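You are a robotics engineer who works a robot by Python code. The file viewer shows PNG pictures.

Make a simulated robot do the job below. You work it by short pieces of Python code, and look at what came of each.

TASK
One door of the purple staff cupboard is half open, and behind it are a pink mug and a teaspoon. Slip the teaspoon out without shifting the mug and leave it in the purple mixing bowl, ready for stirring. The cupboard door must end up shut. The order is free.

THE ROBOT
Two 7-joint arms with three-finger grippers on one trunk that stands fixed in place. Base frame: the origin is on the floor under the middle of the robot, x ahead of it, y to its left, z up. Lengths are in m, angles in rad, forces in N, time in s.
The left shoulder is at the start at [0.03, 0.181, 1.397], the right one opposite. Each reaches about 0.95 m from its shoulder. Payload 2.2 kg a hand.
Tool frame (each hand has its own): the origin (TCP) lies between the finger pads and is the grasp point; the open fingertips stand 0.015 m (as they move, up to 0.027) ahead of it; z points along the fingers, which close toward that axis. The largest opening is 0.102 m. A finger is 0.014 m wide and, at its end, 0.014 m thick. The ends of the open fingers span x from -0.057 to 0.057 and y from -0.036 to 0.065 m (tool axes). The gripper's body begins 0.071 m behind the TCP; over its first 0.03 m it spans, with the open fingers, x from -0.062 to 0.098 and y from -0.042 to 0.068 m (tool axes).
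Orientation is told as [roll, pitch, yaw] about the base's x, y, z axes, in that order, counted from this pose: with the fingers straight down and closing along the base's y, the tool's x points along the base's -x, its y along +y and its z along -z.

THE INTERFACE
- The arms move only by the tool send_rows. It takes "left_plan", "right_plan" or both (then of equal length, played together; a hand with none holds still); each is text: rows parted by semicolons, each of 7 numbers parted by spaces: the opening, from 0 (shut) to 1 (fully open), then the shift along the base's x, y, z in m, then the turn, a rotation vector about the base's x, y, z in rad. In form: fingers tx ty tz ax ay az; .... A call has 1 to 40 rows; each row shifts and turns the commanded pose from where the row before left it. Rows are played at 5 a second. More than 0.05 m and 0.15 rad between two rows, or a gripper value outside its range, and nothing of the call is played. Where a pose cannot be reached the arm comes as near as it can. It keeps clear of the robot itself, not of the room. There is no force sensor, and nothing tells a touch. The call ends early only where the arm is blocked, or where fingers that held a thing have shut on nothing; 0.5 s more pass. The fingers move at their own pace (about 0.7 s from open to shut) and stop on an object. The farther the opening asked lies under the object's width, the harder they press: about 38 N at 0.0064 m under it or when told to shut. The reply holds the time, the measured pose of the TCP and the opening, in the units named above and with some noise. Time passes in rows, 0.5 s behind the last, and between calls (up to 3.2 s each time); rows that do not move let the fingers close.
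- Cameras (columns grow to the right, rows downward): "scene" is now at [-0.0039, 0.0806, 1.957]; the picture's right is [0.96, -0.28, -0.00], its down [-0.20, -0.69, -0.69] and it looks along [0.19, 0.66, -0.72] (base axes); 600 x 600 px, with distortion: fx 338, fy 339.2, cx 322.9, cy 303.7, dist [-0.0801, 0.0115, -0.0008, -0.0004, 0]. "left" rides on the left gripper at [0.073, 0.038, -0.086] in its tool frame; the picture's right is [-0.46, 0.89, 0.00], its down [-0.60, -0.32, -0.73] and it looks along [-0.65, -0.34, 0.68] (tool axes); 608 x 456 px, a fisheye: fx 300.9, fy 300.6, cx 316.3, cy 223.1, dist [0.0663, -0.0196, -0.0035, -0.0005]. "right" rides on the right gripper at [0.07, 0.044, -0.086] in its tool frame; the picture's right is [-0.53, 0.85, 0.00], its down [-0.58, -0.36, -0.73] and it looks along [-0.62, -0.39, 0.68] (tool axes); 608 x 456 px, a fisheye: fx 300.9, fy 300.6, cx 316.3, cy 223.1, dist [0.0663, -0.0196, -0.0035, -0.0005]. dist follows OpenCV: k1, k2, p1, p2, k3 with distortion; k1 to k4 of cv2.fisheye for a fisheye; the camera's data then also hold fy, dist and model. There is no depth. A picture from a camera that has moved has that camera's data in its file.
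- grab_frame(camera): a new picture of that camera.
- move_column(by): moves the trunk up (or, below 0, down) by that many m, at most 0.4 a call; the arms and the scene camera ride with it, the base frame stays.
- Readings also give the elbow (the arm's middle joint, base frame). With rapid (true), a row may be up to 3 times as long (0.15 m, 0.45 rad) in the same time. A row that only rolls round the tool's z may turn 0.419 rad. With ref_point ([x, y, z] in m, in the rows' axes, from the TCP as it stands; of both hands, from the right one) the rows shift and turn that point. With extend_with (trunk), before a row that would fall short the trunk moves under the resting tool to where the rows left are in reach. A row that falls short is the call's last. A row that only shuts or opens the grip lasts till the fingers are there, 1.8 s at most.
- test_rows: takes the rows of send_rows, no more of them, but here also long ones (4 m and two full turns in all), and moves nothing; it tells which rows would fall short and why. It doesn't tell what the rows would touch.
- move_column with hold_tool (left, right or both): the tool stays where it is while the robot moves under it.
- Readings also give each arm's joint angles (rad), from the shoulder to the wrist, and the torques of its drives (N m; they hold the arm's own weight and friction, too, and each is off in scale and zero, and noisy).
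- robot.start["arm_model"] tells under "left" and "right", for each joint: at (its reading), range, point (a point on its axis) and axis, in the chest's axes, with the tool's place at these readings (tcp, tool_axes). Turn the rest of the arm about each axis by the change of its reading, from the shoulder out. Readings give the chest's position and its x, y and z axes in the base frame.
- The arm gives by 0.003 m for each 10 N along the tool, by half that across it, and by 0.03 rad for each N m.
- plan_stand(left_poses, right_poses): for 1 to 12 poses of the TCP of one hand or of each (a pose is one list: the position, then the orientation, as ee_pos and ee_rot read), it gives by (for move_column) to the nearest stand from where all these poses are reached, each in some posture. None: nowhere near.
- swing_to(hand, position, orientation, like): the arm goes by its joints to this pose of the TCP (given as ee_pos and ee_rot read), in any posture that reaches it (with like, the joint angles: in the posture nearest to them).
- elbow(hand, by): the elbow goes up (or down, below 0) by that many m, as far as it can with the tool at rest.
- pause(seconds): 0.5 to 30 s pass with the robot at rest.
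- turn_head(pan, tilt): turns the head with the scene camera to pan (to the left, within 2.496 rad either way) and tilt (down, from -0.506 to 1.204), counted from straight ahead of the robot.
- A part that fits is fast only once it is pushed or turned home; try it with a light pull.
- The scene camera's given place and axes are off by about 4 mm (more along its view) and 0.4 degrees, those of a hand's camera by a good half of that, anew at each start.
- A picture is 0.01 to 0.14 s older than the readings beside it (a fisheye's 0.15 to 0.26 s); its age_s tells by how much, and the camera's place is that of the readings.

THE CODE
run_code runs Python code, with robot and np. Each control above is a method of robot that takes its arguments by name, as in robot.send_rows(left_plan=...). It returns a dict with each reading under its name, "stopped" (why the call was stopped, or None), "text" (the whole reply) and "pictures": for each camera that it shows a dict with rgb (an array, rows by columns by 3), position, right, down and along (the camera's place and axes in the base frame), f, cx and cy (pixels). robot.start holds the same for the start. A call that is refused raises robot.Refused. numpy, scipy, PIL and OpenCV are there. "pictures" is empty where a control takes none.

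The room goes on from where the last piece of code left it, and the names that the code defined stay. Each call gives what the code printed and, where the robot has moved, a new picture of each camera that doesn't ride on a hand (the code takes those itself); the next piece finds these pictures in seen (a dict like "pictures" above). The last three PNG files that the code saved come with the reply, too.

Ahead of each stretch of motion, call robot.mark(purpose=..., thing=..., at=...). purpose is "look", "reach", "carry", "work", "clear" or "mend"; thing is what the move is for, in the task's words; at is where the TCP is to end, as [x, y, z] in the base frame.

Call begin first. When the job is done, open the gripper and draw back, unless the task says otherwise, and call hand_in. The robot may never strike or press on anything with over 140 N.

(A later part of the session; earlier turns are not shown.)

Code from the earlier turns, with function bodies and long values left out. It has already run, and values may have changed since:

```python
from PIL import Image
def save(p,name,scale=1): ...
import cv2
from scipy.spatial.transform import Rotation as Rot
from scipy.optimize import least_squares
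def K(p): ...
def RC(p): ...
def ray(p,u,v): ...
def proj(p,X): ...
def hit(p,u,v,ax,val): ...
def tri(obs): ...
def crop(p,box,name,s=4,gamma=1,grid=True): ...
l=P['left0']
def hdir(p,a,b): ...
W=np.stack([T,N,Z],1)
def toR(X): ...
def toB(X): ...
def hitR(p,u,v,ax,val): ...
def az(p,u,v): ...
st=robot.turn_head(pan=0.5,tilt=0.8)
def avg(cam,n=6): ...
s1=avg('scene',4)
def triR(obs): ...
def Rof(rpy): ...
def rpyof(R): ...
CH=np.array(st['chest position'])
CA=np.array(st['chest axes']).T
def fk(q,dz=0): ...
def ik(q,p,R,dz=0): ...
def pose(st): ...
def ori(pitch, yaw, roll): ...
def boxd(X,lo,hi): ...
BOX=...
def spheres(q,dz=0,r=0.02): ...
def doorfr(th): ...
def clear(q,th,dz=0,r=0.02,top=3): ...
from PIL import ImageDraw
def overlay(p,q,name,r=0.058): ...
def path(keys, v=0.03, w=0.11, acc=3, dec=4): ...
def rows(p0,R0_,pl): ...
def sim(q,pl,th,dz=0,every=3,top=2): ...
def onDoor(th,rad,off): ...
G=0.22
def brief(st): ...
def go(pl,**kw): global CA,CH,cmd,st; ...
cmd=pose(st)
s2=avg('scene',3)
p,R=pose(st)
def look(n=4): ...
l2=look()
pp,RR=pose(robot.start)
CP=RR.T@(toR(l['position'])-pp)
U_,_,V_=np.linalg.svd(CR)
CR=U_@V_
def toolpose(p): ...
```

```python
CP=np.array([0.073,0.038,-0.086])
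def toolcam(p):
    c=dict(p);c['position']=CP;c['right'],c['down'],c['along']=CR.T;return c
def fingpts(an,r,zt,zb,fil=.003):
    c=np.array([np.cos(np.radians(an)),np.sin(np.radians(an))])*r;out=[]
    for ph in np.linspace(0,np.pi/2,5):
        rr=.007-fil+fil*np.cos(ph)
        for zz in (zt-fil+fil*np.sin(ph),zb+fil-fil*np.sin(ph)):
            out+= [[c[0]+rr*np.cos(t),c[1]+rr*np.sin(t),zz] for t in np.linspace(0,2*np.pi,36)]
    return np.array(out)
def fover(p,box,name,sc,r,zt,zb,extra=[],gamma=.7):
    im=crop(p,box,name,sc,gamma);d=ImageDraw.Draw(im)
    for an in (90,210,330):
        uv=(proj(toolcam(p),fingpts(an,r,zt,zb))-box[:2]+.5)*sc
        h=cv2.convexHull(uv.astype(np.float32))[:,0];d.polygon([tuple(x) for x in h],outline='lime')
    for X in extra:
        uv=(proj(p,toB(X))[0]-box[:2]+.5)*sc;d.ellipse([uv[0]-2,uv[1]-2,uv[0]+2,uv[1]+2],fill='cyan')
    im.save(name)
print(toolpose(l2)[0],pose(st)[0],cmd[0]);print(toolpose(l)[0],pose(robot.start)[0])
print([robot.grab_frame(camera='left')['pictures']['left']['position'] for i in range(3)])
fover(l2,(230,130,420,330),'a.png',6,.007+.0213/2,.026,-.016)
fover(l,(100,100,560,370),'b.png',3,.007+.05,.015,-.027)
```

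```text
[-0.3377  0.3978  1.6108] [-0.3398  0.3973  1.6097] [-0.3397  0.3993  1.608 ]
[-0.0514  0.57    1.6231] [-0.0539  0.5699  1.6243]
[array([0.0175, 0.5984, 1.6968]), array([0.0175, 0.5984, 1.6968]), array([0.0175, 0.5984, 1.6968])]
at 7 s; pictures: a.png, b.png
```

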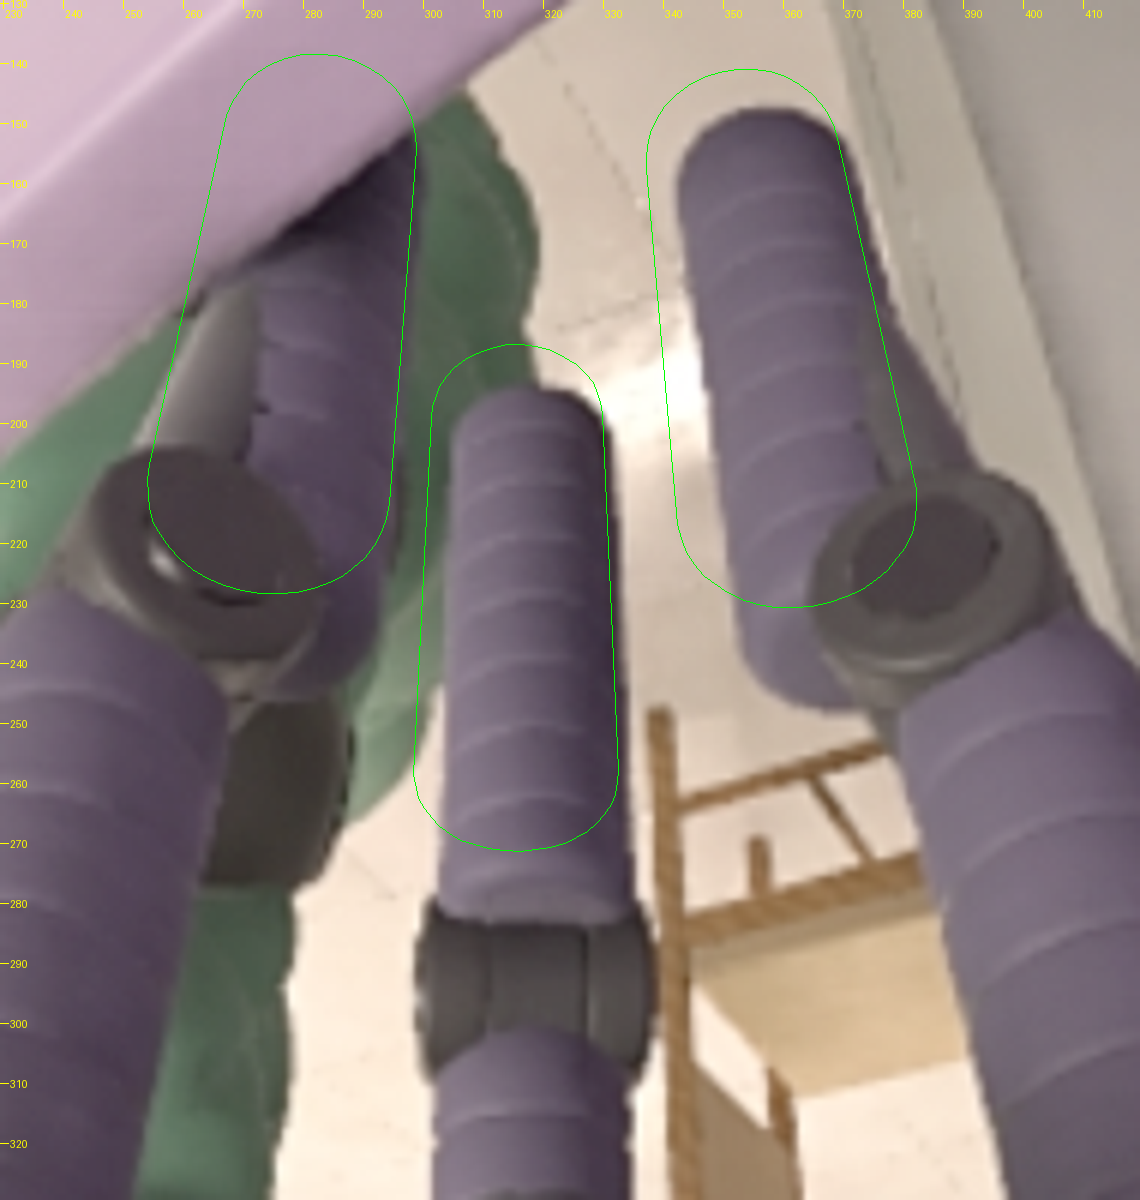

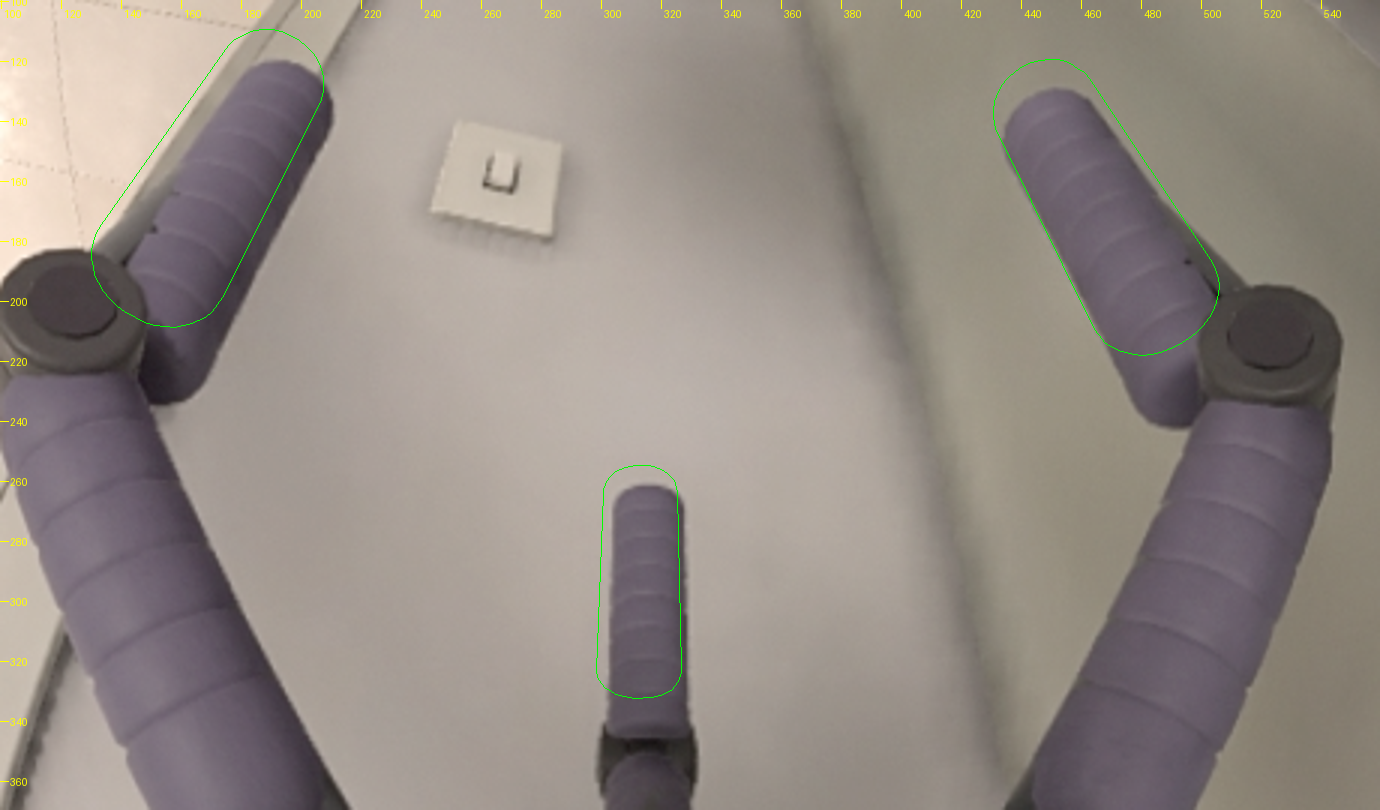

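```python
sil=[(0,330,[(193,120.3),(210,137),(177,127),(160,152),(196,168),(180,200),(155,234)]),
(0,90,[(452,129.3),(434.3,146),(450,181),(470,219),(467,137),(481,158),(492,242)]),
(0,210,[(316,261.5),(304.3,272),(303,320),(327.7,272),(329,320),(316,345)]),
(1,90,[(358,147.3),(342.3,161),(346,192),(353,236),(372,160),(376,176),(368,248),(346,152.3),(368,151)]),
(1,210,[(318,194.2),(304.8,205),(302.8,270),(331.5,205),(335,270),(319,283),(308,197),(328,196.7)]),
(1,330,[(300,160),(295,215),(278,246)])]
CP0=np.array([0.072,0.0375,-0.086]);CR0=CR.copy()
def res(x):
    c=dict(l);c['position']=CP0+x[:3];c['right'],c['down'],c['along']=(Rot.from_rotvec(x[3:6]).as_matrix()@CR0).T
    out=[]
    for k,an,uvs in sil:
        r=[.057,.01765][k]+x[9];zt=[.0158,x[6]][k]
        uv=proj(c,fingpts(an,r,zt,zt-x[7],x[8]));h=cv2.convexHull((uv*100).astype(np.float32))
        out+=[cv2.pointPolygonTest(h,(u*100.,v*100.),True)/100/.6 for u,v in uvs]
    return np.r_[out,x[:3]/.003,x[3:6]/.005,(x[6]-.0265)/.001,x[9]/.001]
f=least_squares(lambda y:res(y-1),1+np.r_[np.zeros(6),.026,.046,.003,0],diff_step=5e-5);X=f.x-1;print(X,np.round(f.fun,1))
CPt=CP0+X[:3];CRt=Rot.from_rotvec(X[3:6]).as_matrix()@CR0;print(CPt)
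BOX.update({'upper':([-1.05,0.578,1.62],[-0.13,0.89,1.93]),'ceil':([-1.05,0.596,1.612],[-0.13,0.89,1.63]),'left':([-1.05,0.58,1.31],[-0.419,0.89,1.62]),
'side':([-0.146,0.596,1.31],[-0.128,0.89,1.62]),'floor':([-0.45,0.596,1.305],[-0.13,0.89,1.327]),'h3':([-0.195,0.543,1.65],[-0.17,0.59,1.77])})
HINGE=np.array([-0.419,0.59])
qn=np.array(st['left_joint angles'])
pc=cmd[0]
k2=[[*pc,90,0,-90,G],[-.30,.435,1.60,78,0,-90,G],[-.262,.53,1.56,58,0,-90,G],[-.275,.60,1.495,46,0,-90,G],[-.282,.645,1.472,45,0,-90,G],[-.283,.672,1.446,45,0,-90,G]]
for dz in (0,-.12):
    sim(qn,path(k2),76,dz,every=2,top=3)
```

```text
[ 0.0058  0.0015  0.0043  0.0024 -0.0085  0.0023  0.0287  0.0445  0.0135  0.001 ] [ 0.7 -2.  -0.3  0.9  0.9  2.9 -0.4  0.  -1.6 -0.1  2.6 -0.8  1.  -2.  -0.   0.3  1.3 -0.8  0.1  1.4  0.5 -0.9  1.6  3.5  1.1  2.3 -1.9  0.3  0.7
  0.9 -1.  -0.6  0.  -0.3  5.4 -0.7 -0.  -1.3  2.1 -1.9  1.9  0.5  1.4  0.5 -1.7  0.5  2.2  1. ]
[ 0.0778  0.039  -0.0817]
0 [-0.332  0.404  1.607] [ 1.47 -0.37 -0.19  1.72 -0.01  1.61 -2.26]  [(0.004, 'door', 'link'), (0.098, 'h2', 'cam'), (0.112, 'upper', 'cam')]
2 [-0.3    0.435  1.6  ] [ 1.34 -0.45 -0.18  1.82  0.03  1.44 -2.14]  [(0.032, 'door', 'link'), (0.099, 'upper', 'cam'), (0.107, 'h2', 'cam')]
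4 [-0.274  0.482  1.584] [ 1.18 -0.5  -0.15  1.92  0.04  1.18 -2.02]  [(0.058, 'door', 'cam'), (0.069, 'upper', 'link'), (0.076, 'h3', 'body')]
6 [-0.262  0.531  1.559] [ 1.11 -0.49 -0.1   2.    0.07  0.9  -1.99]  [(0.033, 'upper', 'link'), (0.043, 'h3', 'body'), (0.046, 'ceil', 'link')]
8 [-0.269  0.572  1.521] [ 1.16 -0.47 -0.04  2.08  0.26  0.6  -2.19]  [(0.013, 'upper', 'cam'), (0.025, 'door', 'cam'), (0.031, 'ceil', 'cam')]
10 [-0.278  0.616  1.487] [ 1.17 -0.37  0.02  2.06  0.44  0.43 -2.37]  [(0.01, 'ceil', 'cam'), (0.013, 'upper', 'cam'), (0.025, 'door', 'cam')]
12 [-0.283  0.658  1.462] [ 1.14 -0.26  0.05  1.98  0.47  0.36 -2.39]  [(0.016, 'upper', 'wrist'), (0.02, 'ceil', 'body'), (0.032, 'door', 'cam')]
14 [-0.283  0.672  1.446] [ 1.13 -0.21  0.06  1.96  0.5   0.32 -2.42]  [(0.016, 'upper', 'wrist'), (0.024, 'ceil', 'wrist'), (0.033, 'left', 'cam')]
0 [-0.332  0.404  1.607] [ 1.43 -0.19 -0.3   1.27 -0.03  1.99 -2.24]  [(0.004, 'door', 'link'), (0.098, 'h2', 'cam'), (0.112, 'upper', 'cam')]
2 [-0.3    0.435  1.6  ] [ 1.24 -0.28 -0.3   1.41 -0.01  1.8  -2.06]  [(0.032, 'door', 'link'), (0.099, 'upper', 'cam'), (0.107, 'h2', 'cam')]
4 [-0.274  0.482  1.584] [ 1.04 -0.35 -0.27  1.56 -0.05  1.52 -1.89]  [(0.058, 'door', 'cam'), (0.069, 'upper', 'link'), (0.076, 'h3', 'body')]
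6 [-0.262  0.531  1.559] [ 0.98 -0.38 -0.24  1.69 -0.05  1.23 -1.84]  [(0.034, 'upper', 'link'), (0.043, 'h3', 'body'), (0.046, 'ceil', 'link')]
8 [-0.269  0.572  1.521] [ 1.07 -0.41 -0.18  1.83  0.09  0.92 -1.96]  [(0.014, 'upper', 'cam'), (0.025, 'door', 'cam'), (0.032, 'ceil', 'cam')]
10 [-0.278  0.616  1.487] [ 1.1  -0.35 -0.14  1.85  0.17  0.74 -2.05]  [(0.01, 'ceil', 'cam'), (0.013, 'upper', 'cam'), (0.025, 'door', 'cam')]
12 [-0.283  0.658  1.462] [ 1.08 -0.25 -0.11  1.8   0.17  0.66 -2.05]  [(0.016, 'upper', 'wrist'), (0.02, 'ceil', 'body'), (0.032, 'door', 'cam')]
14 [-0.283  0.672  1.446] [ 1.07 -0.22 -0.1   1.8   0.17  0.61 -2.05]  [(0.016, 'upper', 'wrist'), (0.024, 'ceil', 'wrist'), (0.033, 'left', 'cam')]
at 7 s; pictures: none, as the robot has not moved
```

```python
from scipy.ndimage import map_coordinates
def camray(u,v):
    c=dict(l);c['right'],c['down'],c['along']=np.eye(3);return ray(c,u,v)
def sdf_ray(o,D,an,r,zt,L,rad,fil):
    c=np.array([np.cos(np.radians(an))*r,np.sin(np.radians(an))*r,zt-L/2])
    t=np.linspace(.05,.2,1501);Xp=o+D[:,None,:]*t[None,:,None]-c
    d=np.stack([np.hypot(Xp[...,0],Xp[...,1])-(rad-fil),abs(Xp[...,2])-(L/2-fil)],-1)
    sd=np.linalg.norm(np.maximum(d,0),axis=-1)+np.minimum(d.max(-1),0)-fil
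    return (sd/t).min(1)*301
SD=[(k,an,np.array([camray(*uv) for uv in uvs])) for k,an,uvs in sil]
def res(x):
    Rr=Rot.from_rotvec(x[3:6]).as_matrix()@CR0;out=[]
    for k,an,D in SD:
        out+=list(sdf_ray(CP0+x[:3],D@Rr.T,an,[.0499,.01065][k]+x[9]+x[10+k],[.0158,x[6]][k],x[7],x[9],x[8])/.6)
    return np.r_[out,x[:3]/.003,x[3:6]/.005,(x[6]-.0262)/.001,x[10:12]/.0006]
x0=np.r_[np.zeros(6),.026,.046,.003,.007,0,0]
lo=np.full(12,-1.);hi=np.ones(12);lo[8]=.001;hi[8]=.0065
f=least_squares(lambda y:res(y-1),1+x0,diff_step=2e-5,bounds=(1+lo,1+hi),x_scale=.001);X=f.x-1;print(X,np.round(f.fun,1))
print(np.sqrt(np.diag(np.linalg.inv(f.jac.T@f.jac))))
CPt=CP0+X[:3];CRt=Rot.from_rotvec(X[3:6]).as_matrix()@CR0;print(CPt)
```

```text
[ 0.0036  0.0001  0.0066  0.0016 -0.0105  0.0014  0.0283  0.0445  0.0014  0.0064 -0.0001  0.001 ] [-0.6  1.8  0.3  1.1  0.7 -1.7  0.3  0.2  1.7  2.  -1.5  0.7  0.7  1.9 -0.8 -0.4 -0.2  0.8  0.8 -1.7 -0.3  0.3 -0.1 -4.  -0.8 -0.5  1.8 -0.2 -0.4
 -1.3  0.9  0.9 -0.2  0.1 -5.3  0.6 -0.2  0.7 -1.8  1.6  1.2  0.   2.2  0.3 -2.1  0.3  2.1 -0.1  1.6]
[0.0007 0.0005 0.0008 0.0023 0.0026 0.002  0.0002 0.0008 0.0008 0.0001 0.0005 0.0001]
[ 0.0756  0.0376 -0.0794]
at 7 s; pictures: none, as the robot has not moved
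```

```python
def res(x):
    Rr=Rot.from_rotvec(x[3:6]).as_matrix()@CR0;out=[]
    for k,an,D in SD:
        out+=list(sdf_ray(CP0+x[:3],D@Rr.T,an,[.0569,.01765][k]+x[10+k],[x[12],x[6]][k],x[7],x[9],x[8])/.6)
    return np.r_[out,x[:3]/.0025,x[3:6]/.005,x[10:12]/.001]
x0=np.r_[np.zeros(6),.024,.046,.003,.0065,0,0,.012]
lo=np.full(13,-1.);hi=np.ones(13);lo[8]=.001;hi[8]=.0063
f=least_squares(lambda y:res(y-1),1+x0,diff_step=2e-5,bounds=(1+lo,1+hi),x_scale=.001,loss='soft_l1');X=f.x-1;print(X,np.round(f.fun,1))
print(np.sqrt(np.diag(np.linalg.inv(f.jac.T@f.jac))))
CPt=CP0+X[:3];CRt=Rot.from_rotvec(X[3:6]).as_matrix()@CR0;print(CPt)
crop(l,(285,250,345,370),'a.png',9,.6);crop(l2,(285,185,345,305),'b.png',9,.6)
crop(s1,(160,180,260,280),'c.png',10,.8)
```

```text
[ 0.0041  0.0007  0.0008  0.0012 -0.0059  0.0032  0.024   0.0452  0.0015  0.0066 -0.      0.0006  0.0115] [-0.5  1.6  0.1  0.5  0.6 -1.5  0.  -0.2  1.1  1.4 -2.   0.5  0.4  1.4 -0.1 -0.4 -0.4  0.5  0.5 -3.1  0.1 -0.1 -0.7 -4.8 -0.9 -0.6  0.7 -0.1 -0.2
 -0.6  0.7  0.3 -0.4 -0.  -6.5  1.1  0.3  0.5 -1.6  0.5  1.6  0.3  0.3  0.2 -1.2  0.6 -0.   0.6]
[0.0012 0.0007 0.0025 0.0036 0.0052 0.0027 0.003  0.0025 0.0019 0.0001 0.0009 0.0003 0.0029]
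[ 0.0761  0.0382 -0.0852]
at 7 s; pictures: a.png, b.png, c.png
```

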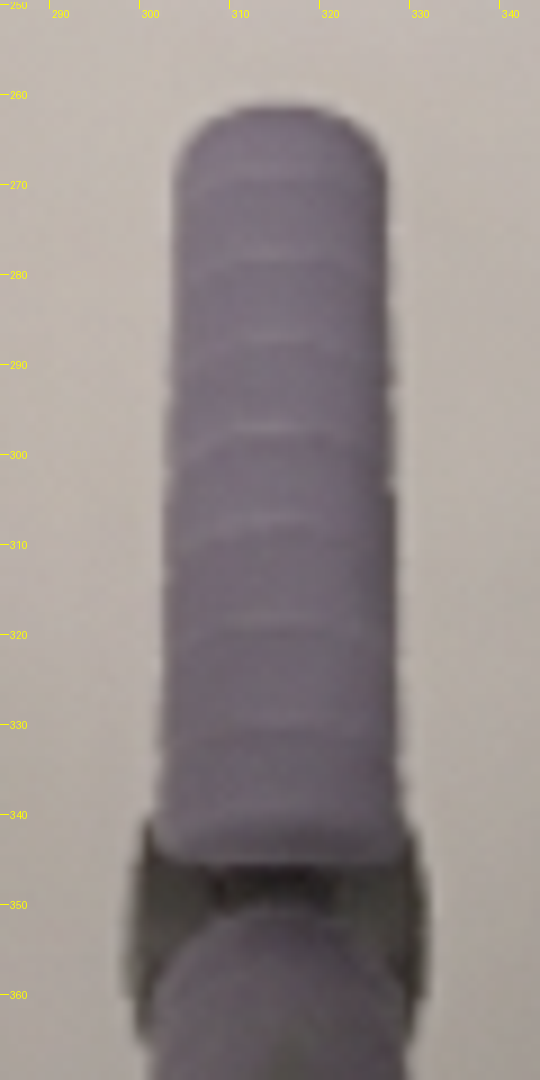

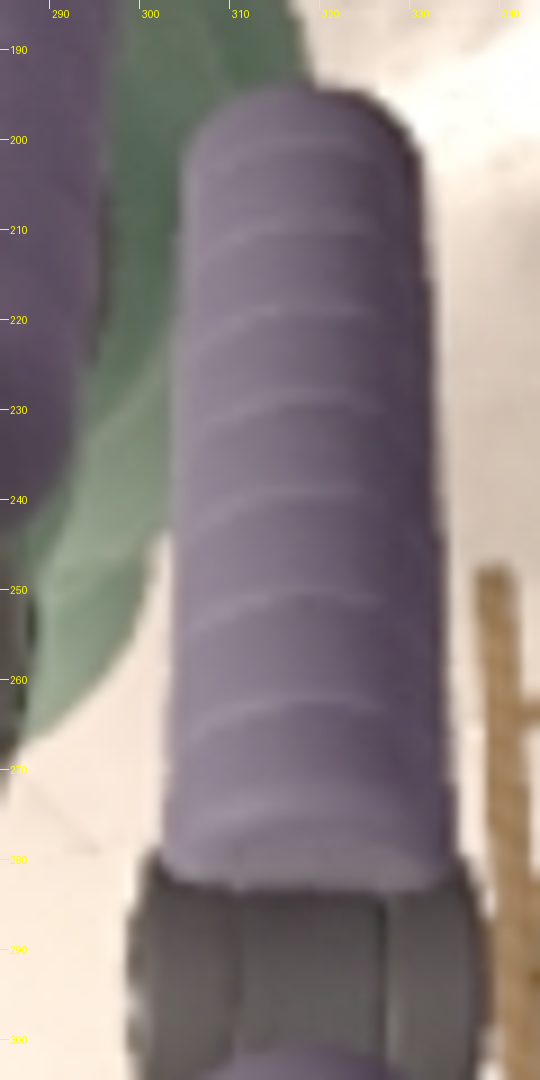

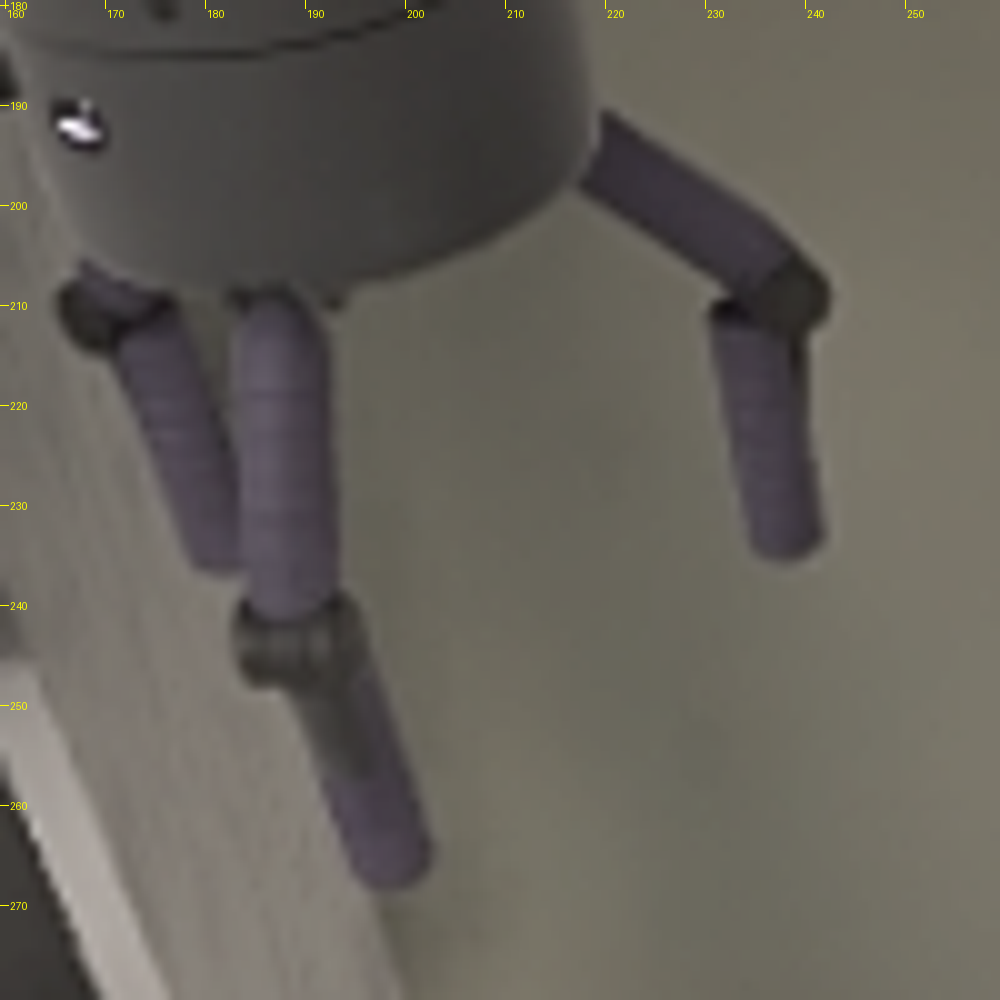

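```python
SD=[(k,an,np.array([camray(*uv) for uv in uvs if uv not in [(316,345),(319,283),(353,236)]])) for k,an,uvs in sil]
def res2(x): return np.r_[res(x),(x[12]-.0155)/.0005,(x[6]-.0268)/.0005]
f=least_squares(lambda y:res2(y-1),1+x0,diff_step=2e-5,bounds=(1+lo,1+hi),x_scale=.001,loss='soft_l1');X=f.x-1;print(X,np.round(f.fun,1))
CPt=CP0+X[:3];CRt=Rot.from_rotvec(X[3:6]).as_matrix()@CR0;print(CPt)
k2=[[*cmd[0],90,0,-90,G],[-.298,.43,1.603,79,0,-90,G],[-.258,.52,1.59,55,0,-90,G]]
pl2=path(k2);qq=sim(qn,pl2,76,0,every=3)
sim(qq,[(pl2[-1][0]+[0,0,-.12],pl2[-1][1],G)],76,-.12,top=4)
tr=robot.test_rows(left_plan=rows(*cmd,pl2))['text'];print(tr)
if 'every row' in tr:
    robot.mark(purpose='reach',thing='teaspoon',at=list(toB([-.258,.52,1.47])))
    go(pl2)
    def column(by,**kw):
        global st,CH,CA,cmd
        z0=st['trunk travel left (down, up)'][0]
        st=robot.move_column(by=by,**kw);CH=np.array(st['chest position']);CA=np.array(st['chest axes']).T
        if 'hold_tool' not in kw or kw['hold_tool']=='right': cmd=(cmd[0]+[0,0,z0-st['trunk travel left (down, up)'][0]],cmd[1])
        brief(st);print(' cmd',cmd[0],st['trunk travel left (down, up)'])
    if not st['stopped']: column(-.12)
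    s3=avg('scene',4);l3=look()
    save(l3,'a.png',2)
```

```text
[ 0.0027  0.0004  0.0032 -0.001   0.0023  0.0045  0.0273  0.0471  0.0028  0.0065 -0.0005  0.0005  0.0147] [-0.9  1.4  0.3  0.2  0.8 -0.8 -0.1 -0.7  0.8  1.3 -1.8  0.7  0.4  0.4  0.2 -0.3 -0.5  0.3  0.5 -0.1 -0.1 -0.9 -0.8 -0.5 -0.2 -0.2  0.  -0.7  0.8
  0.1 -0.5  0.1  1.4  0.5  0.5 -1.2 -0.1  1.1  0.1  1.3 -0.2  0.5  0.9 -0.5  0.5 -1.6  0.9]
[ 0.0747  0.0379 -0.0828]
0 [-0.332  0.403  1.607] [ 1.46 -0.37 -0.19  1.72 -0.02  1.62 -2.26]  [(0.004, 'door', 'link'), (0.099, 'h2', 'cam')]
3 [-0.286  0.446  1.601] [ 1.27 -0.48 -0.18  1.86  0.03  1.37 -2.08]  [(0.048, 'door', 'link'), (0.095, 'upper', 'cam')]
6 [-0.261  0.503  1.592] [ 1.12 -0.53 -0.14  1.97  0.06  1.03 -1.99]  [(0.051, 'upper', 'link'), (0.061, 'h3', 'body')]
8 [-0.258  0.52   1.59 ] [ 1.11 -0.53 -0.13  1.99  0.08  0.93 -1.99]  [(0.036, 'upper', 'link'), (0.05, 'ceil', 'fing')]
0 [-0.258  0.52   1.47 ] [ 1.11 -0.53 -0.13  1.99  0.08  0.93 -1.99]  [(0.025, 'door', 'cam'), (0.069, 'upper', 'cam'), (0.081, 'ceil', 'cam'), (0.09, 'h3', 'body')]
every row is in reach
stopped None t 9.2 p [-0.2559  0.5165  1.5929] z [-0.0025  0.5704 -0.8214] w 0.0213
 q [1.119, -0.56, -0.12, 1.991, 0.093, 0.946, -2.002] tq [0.38, -5.99, -8.48, -10.39, 0.36, -0.94, 0.11] elbow [-0.1325  0.0591  1.7649] chest [0.0007, 0.001, 1.3953]
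 err [ 0.0021 -0.0035  0.0029] [-0.0039 -0.      0.0044] []
stopped None t 11.5 p [-0.2572  0.5171  1.4715] z [-0.0028  0.572  -0.8202] w 0.0213
 q [1.121, -0.583, -0.073, 1.967, 0.094, 0.948, -2.004] tq [0.83, -5.98, -8.67, -10.29, 0.47, -1.01, 0.04] elbow [-0.1317  0.0585  1.6433] chest [0.0005, 0.0004, 1.2763]
 cmd [-0.258  0.52   1.47 ] [-0.361, 0.179]
at 11 s; pictures: scene, a.png
```

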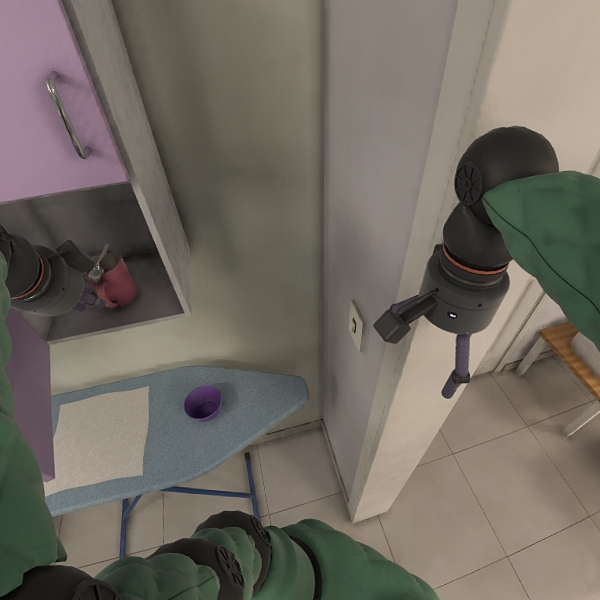

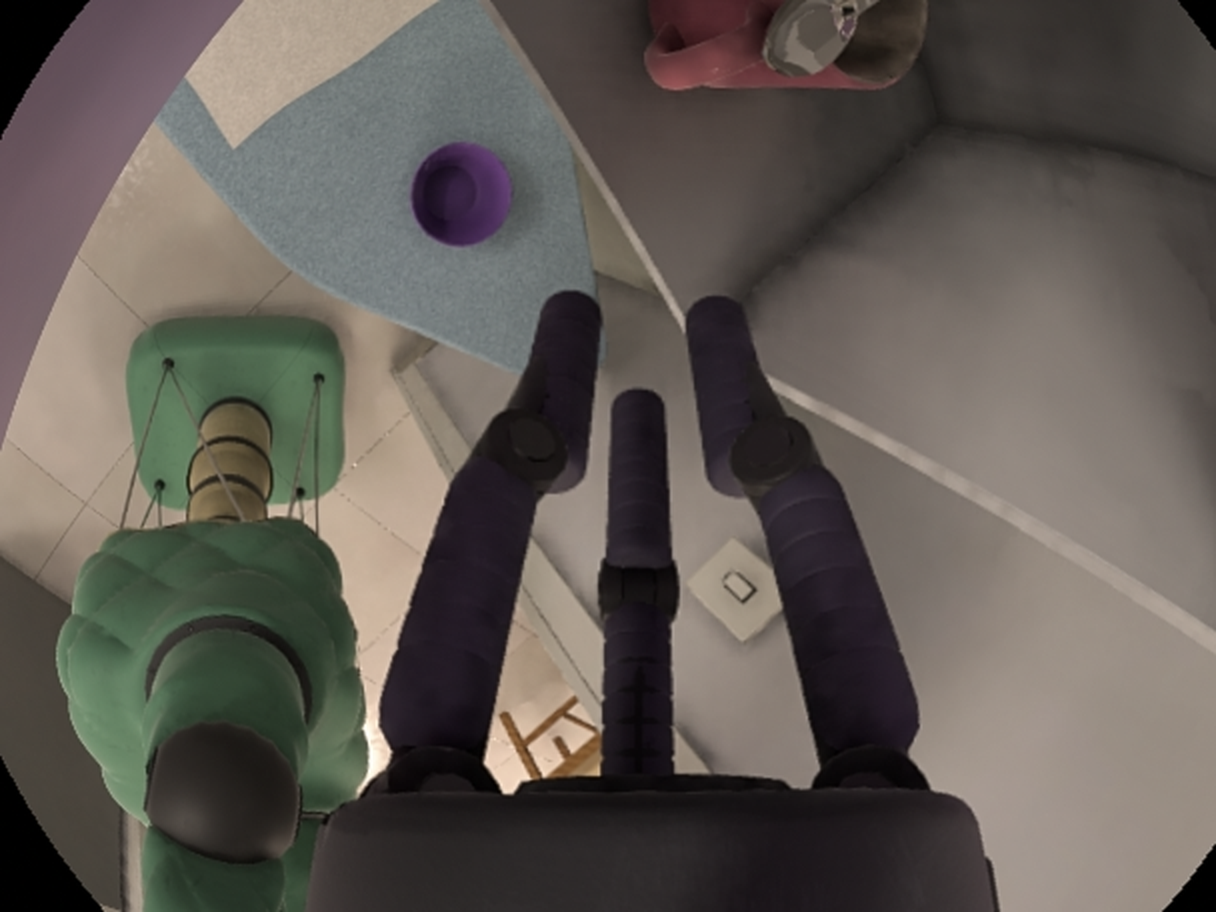

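```python
def fix(p):
    tp,R=toolpose(p);c=dict(p);c['tcp']=tp;c['R']=R
    c['position']=toB(tp+R@CPt);c['right'],c['down'],c['along']=(W@R@CRt).T;return c
L2=fix(l2);L3=fix(l3);print(L3['tcp'],pose(st)[0])
crop(l3,(310,0,480,70),'a.png',7,.7);crop(s3,(70,225,150,320),'b.png',10,.7)
a=crop(l3,(195,60,270,135),'c.png',8,.7);b=crop(s3,(165,365,240,440),'c.png',8,.7)
im=Image.new('RGB',(1200,600));im.paste(a,(0,0));im.paste(b,(600,0));im.save('c.png')
```

```text
[-0.2549  0.5153  1.4723] [-0.2572  0.5171  1.4715]
at 11 s; pictures: a.png, b.png, c.png
```

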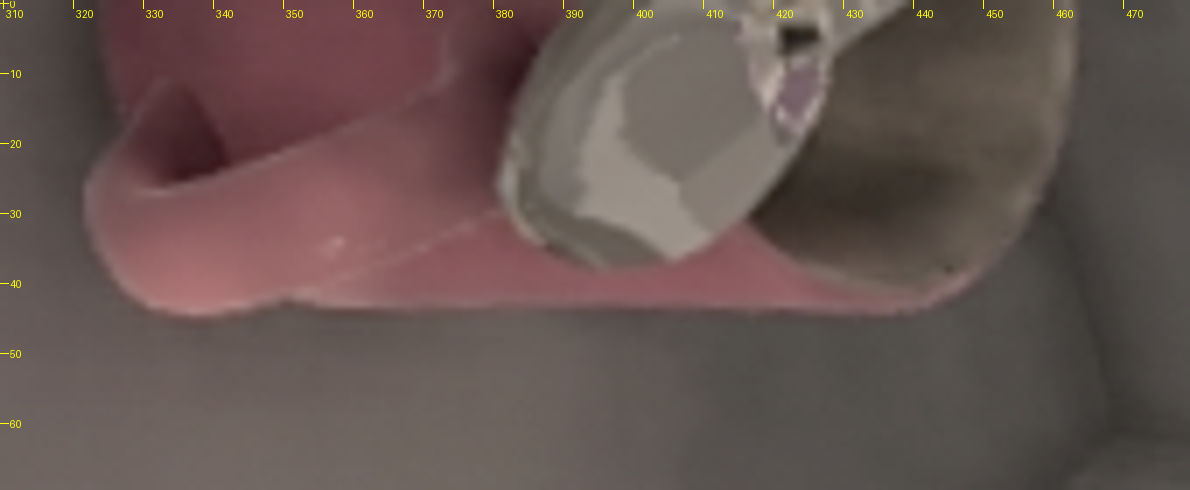

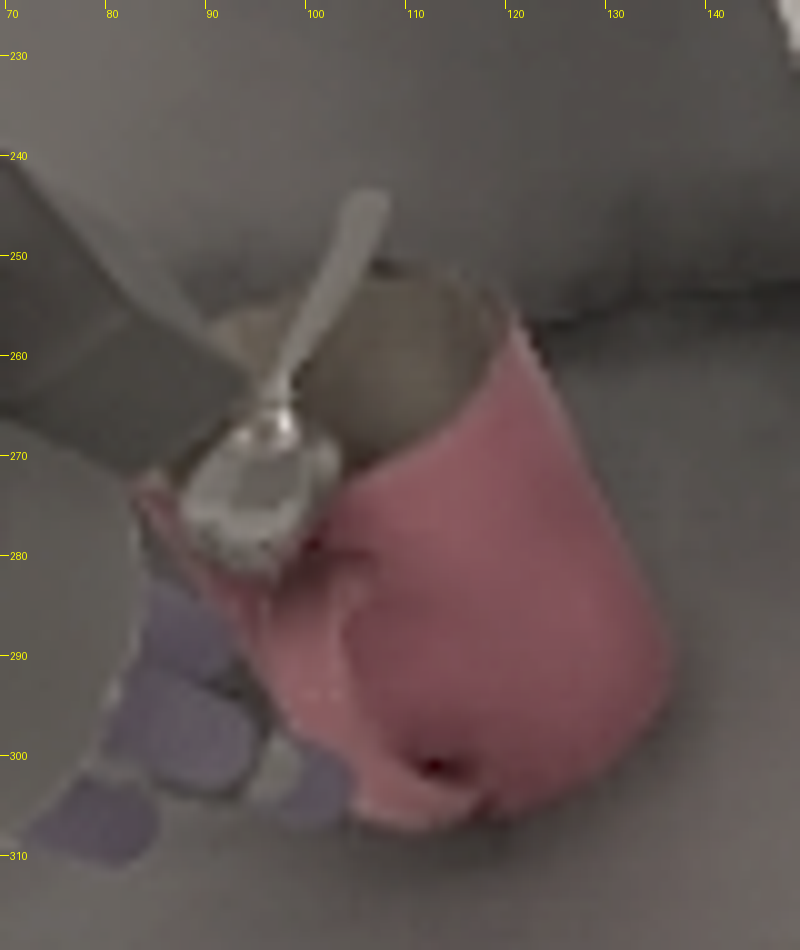

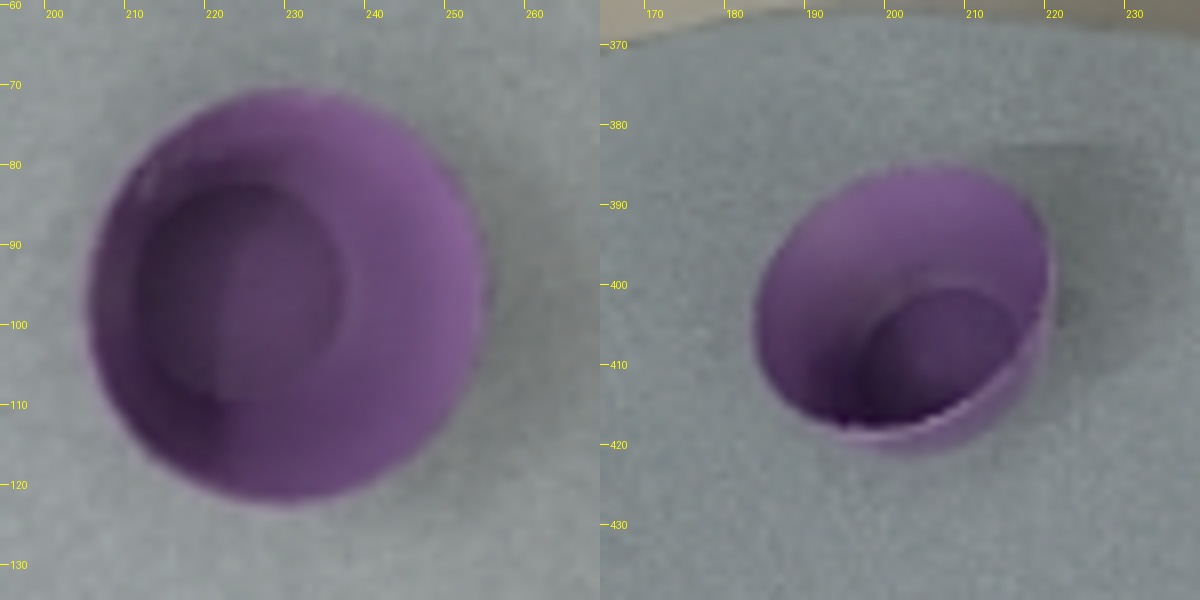

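```python
print('tip',triR([(s2,119.5,323),(L2,548.5,36),(L3,383.5,31.5),(s3,94.5,282)]))
print('neck',triR([(s2,121.5,306.5),(L2,582,30),(L3,428,1.5),(s3,97,264)]))
print('end',triR([(s1,127.7,283.5),(s3,106,243.5)]))
def circ(views,x0):
    def r(x): return np.array([np.linalg.norm(hitR(p,u,v,2,x[2])[:2]-x[:2])-x[3] for p,uvs in views for u,v in uvs])
    f=least_squares(r,x0);return f.x,np.abs(f.fun).max()
print('rim',circ([(L3,[(205,97),(230,70.2),(255.7,96),(229,122.7),(212.3,78),(248,115)]),(s3,[(183.5,405),(206,384.7),(221.5,399),(198,419.2),(190,390.5),(213,413.5)])],[-.21,.64,.88,.057]))
print('floor',circ([(L3,[(211,97),(224,82.3),(237.5,95),(224,110)]),(s3,[(196.5,411),(208.5,400.4),(216.7,406),(200,404)])],[-.21,.64,.83,.03]))
k3=[[*cmd[0],55,0,-90,G],[-.266,.57,1.477,49,0,-90,G],[-.281,.622,1.478,46,0,-90,G]]
pl3=path(k3,v=.02);sim(np.array(st['left_joint angles']),pl3,76,0,every=2,top=3)
print(az(s3,50,345),az(s3,54,478),hitR(s3,54,478,2,1.322))
```

```text
tip (array([-0.2839,  0.6192,  1.4252]), [array([0.8, 1.3]), array([0.9, 2.7]), array([ 3. , -5.5]), array([-0.6,  0.4])])
neck (array([-0.2838,  0.6638,  1.4295]), [array([0.5, 1.7]), array([2.3, 1.7]), array([ 7.6, -3.1]), array([-0. ,  2.1])])
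end (array([-0.2898,  0.7697,  1.412 ]), [array([-0.3,  0.1]), array([ 0.4, -0.1])])
rim (array([-0.2021,  0.6102,  0.9476,  0.0543]), np.float64(0.0027212356471066484))
floor (array([-0.2018,  0.6081,  0.8997,  0.0301]), np.float64(0.0011032230769908898))
0 [-0.259  0.526  1.471] [ 1.11 -0.56 -0.06  1.96  0.09  0.91 -2.  ]  [(0.025, 'door', 'cam'), (0.064, 'upper', 'cam'), (0.077, 'ceil', 'cam')]
2 [-0.264  0.557  1.476] [ 1.1  -0.51 -0.06  1.92  0.13  0.83 -2.02]  [(0.026, 'door', 'cam'), (0.043, 'upper', 'cam'), (0.053, 'ceil', 'cam')]
4 [-0.272  0.595  1.478] [ 1.1  -0.44 -0.05  1.86  0.16  0.75 -2.04]  [(0.024, 'upper', 'cam'), (0.026, 'door', 'cam'), (0.027, 'ceil', 'cam')]
6 [-0.279  0.617  1.478] [ 1.1  -0.38 -0.04  1.81  0.18  0.73 -2.06]  [(0.016, 'ceil', 'cam'), (0.022, 'upper', 'cam'), (0.024, 'door', 'cam')]
7 [-0.281  0.622  1.478] [ 1.1  -0.37 -0.04  1.8   0.18  0.73 -2.06]  [(0.015, 'ceil', 'cam'), (0.019, 'upper', 'body'), (0.023, 'door', 'cam')]
(np.float64(-38.31), np.float64(-37.7)) (np.float64(-54.36), np.float64(-50.59)) [-0.3426  0.3066  1.322 ]
at 11 s; pictures: none, as the robot has not moved
```

```python
BOX['board']=([-1.1,0.43,0.84],[0.13,0.82,0.90])
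k3[-1][2]=1.476;pl3=path(k3,v=.02)
robot.mark(purpose='reach',thing='teaspoon',at=list(toB([-.283,.672,1.446])))
go(pl3)
l4=look();L4=fix(l4);s4=avg('scene',3);print(L4['tcp'])
crop(l4,(0,0,608,456),'a.png',2,.8);crop(l4,(250,0,480,220),'b.png',5,.7);crop(s4,(0,130,200,350),'c.png',5,.7)
```

```text
stopped None t 13.5 p [-0.2795  0.6186  1.4771] z [-0.003   0.6904 -0.7235] w 0.0213
 q [1.11, -0.393, -0.038, 1.812, 0.183, 0.738, -2.065] tq [0.41, -9.16, -11.45, -11.02, 0.55, -1.07, 0.02] elbow [-0.1607  0.1302  1.6505] chest [0.0016, 0.0011, 1.2755]
 err [ 0.0015 -0.0034  0.0011] [-0.0059 -0.      0.0044] []
[-0.2792  0.6197  1.4766]
at 14 s; pictures: scene, a.png, b.png, c.png
```

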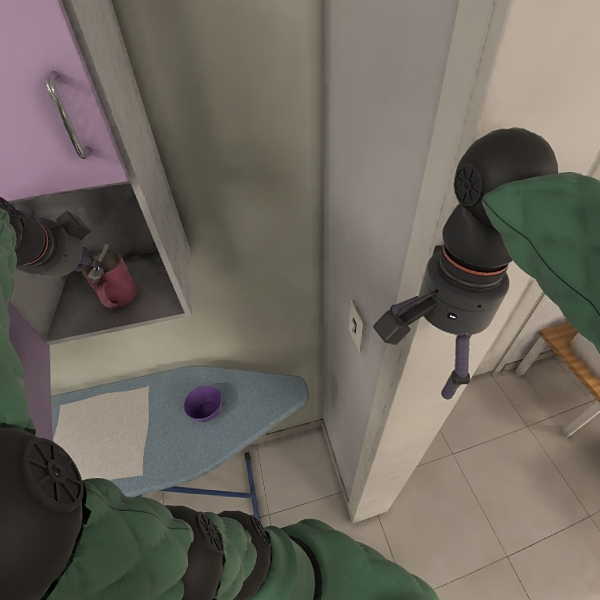

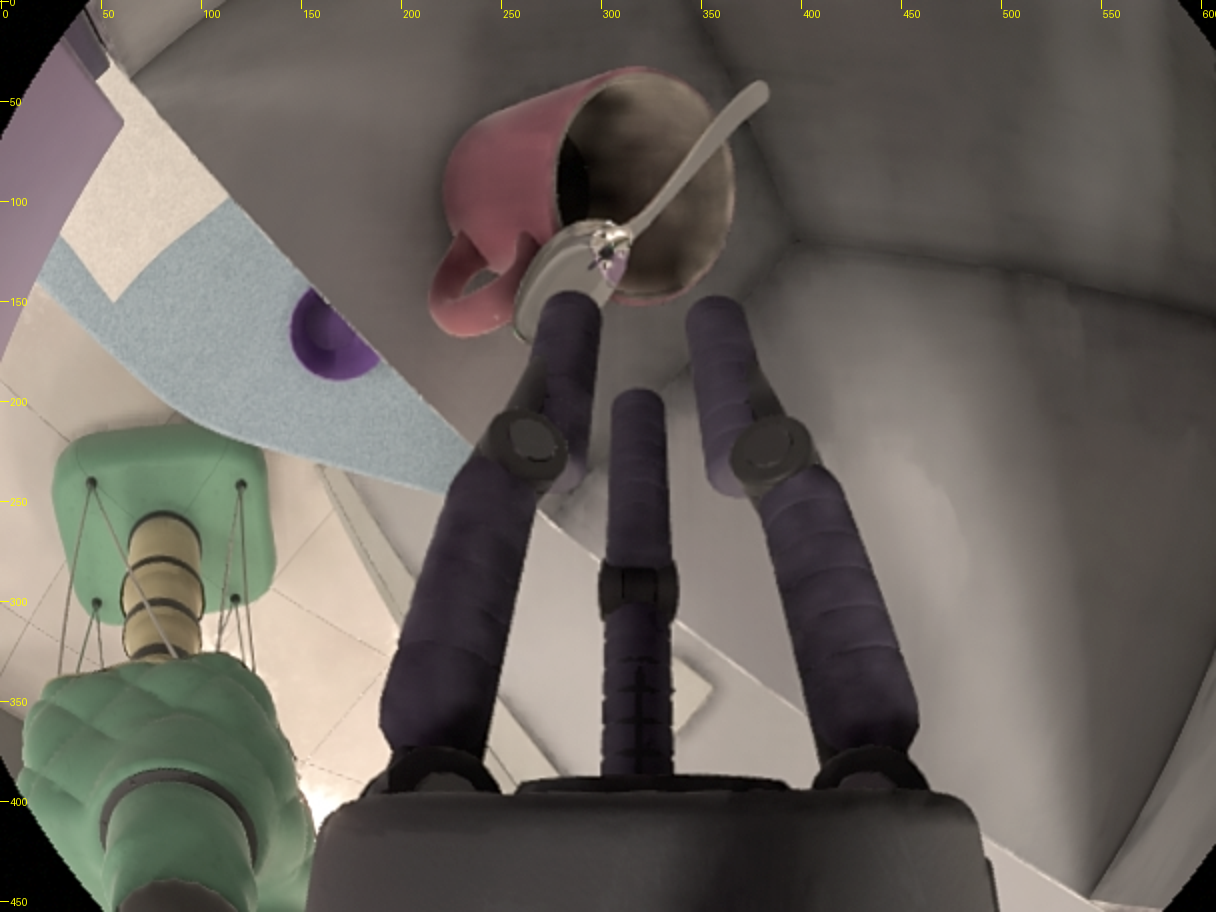

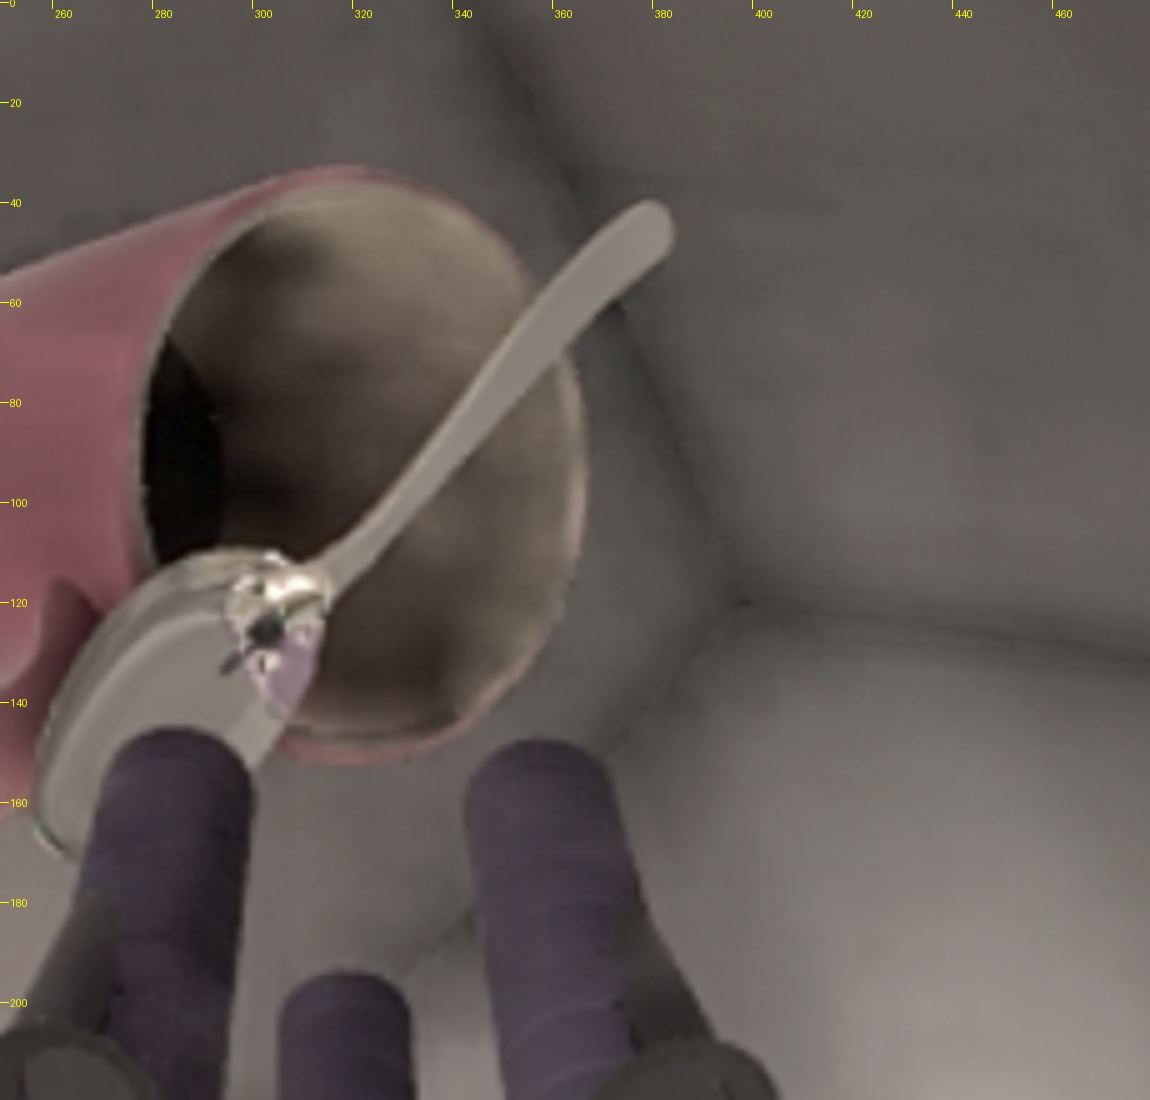

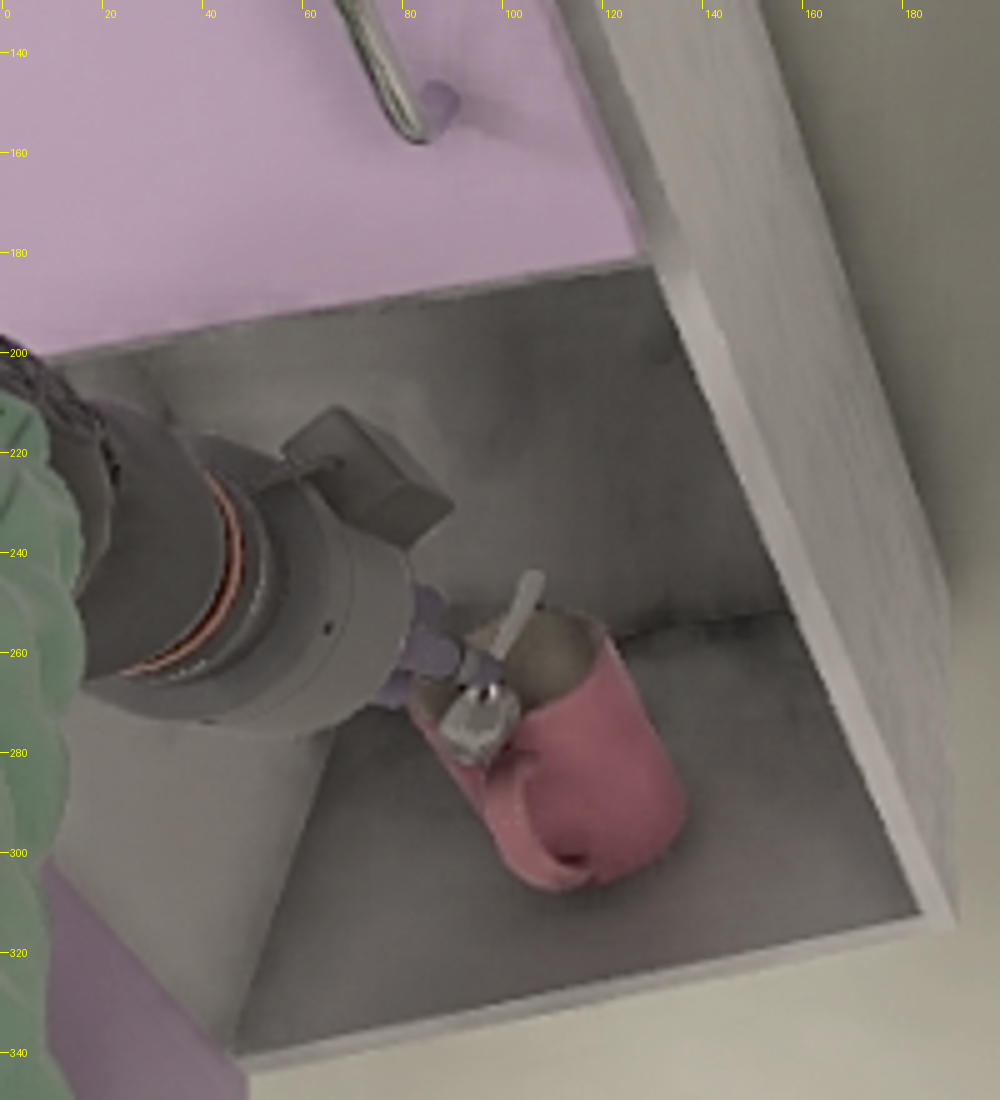

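```python
def sover(p,Lh,box,sc,r=.0181,zt=.0272,off=(0,0),extra=[],gamma=.6,draw=True):
    im=crop(p,box,'tmp.jpg',sc,gamma);d=ImageDraw.Draw(im)
    if draw:
      for an in (90,210,330):
        Xs=(fingpts(an,r,zt,zt-.046)@Lh['R'].T+Lh['tcp'])@W.T
        uv=(proj(p,Xs)+off-box[:2]+.5)*sc
        h=cv2.convexHull(uv.astype(np.float32))[:,0];d.polygon([tuple(x) for x in h],outline='lime')
    for X_ in extra:
        uv=(proj(p,toB(X_))[0]+off-box[:2]+.5)*sc;d.ellipse([uv[0]-2,uv[1]-2,uv[0]+2,uv[1]+2],fill='cyan')
    return im
def sheet(ims,name,cols=2):
    w=max(i.width for i in ims);h=max(i.height for i in ims);o=Image.new('RGB',(w*cols,h*(-(-len(ims)//cols))))
    for k,i in enumerate(ims):o.paste(i,(k%cols*w,k//cols*h))
    o.save(name)
sheet([sover(s4,L4,(75,238,120,283),13),sover(s4,L4,(75,238,120,283),13,draw=False),sover(s3,L3,(75,275,120,320),13),sover(s1,fix(l),(165,205,250,290),7,r=.0569,zt=.015)],'a.png')
print('neck',triR([(s3,97,264),(L4,315,116.5)]),triR([(L2,582,30),(L3,428,1.5),(L4,315,116.5)]))
print('end',triR([(s1,127.7,283.5),(s3,106,243.5),(L4,382.5,41)]))
rim4=[(318,32.5),(340,38.7),(355,55),(364.5,74),(367,96),(362.5,121),(350,140),(335,149.5),(318,152.3)]
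rim3=[(463.5,5),(462,18),(456.5,32),(448,40.5),(440,43.8)]
rim2=[(586,55.5),(597,52.5),(605,44),(578,53.5)]
print(circ([(L4,rim4),(L3,rim3),(L2,rim2)],[-.285,.69,1.42,.038]))
```

```text
neck (array([-0.2858,  0.6695,  1.4284]), [array([-0.3,  0.9]), array([3.5, 0.1])]) (array([-0.2779,  0.6778,  1.4104]), [array([ 0.5, -0.8]), array([-0.2,  0.5]), array([-0. ,  1.1])])
end (array([-0.2873,  0.7617,  1.4151]), [array([-0.2,  1.1]), array([0.3, 0.6]), array([ 5.5, -1. ])])
(array([-0.2796,  0.7005,  1.3997,  0.0412]), np.float64(0.0017101098409568957))
at 14 s; pictures: a.png
```

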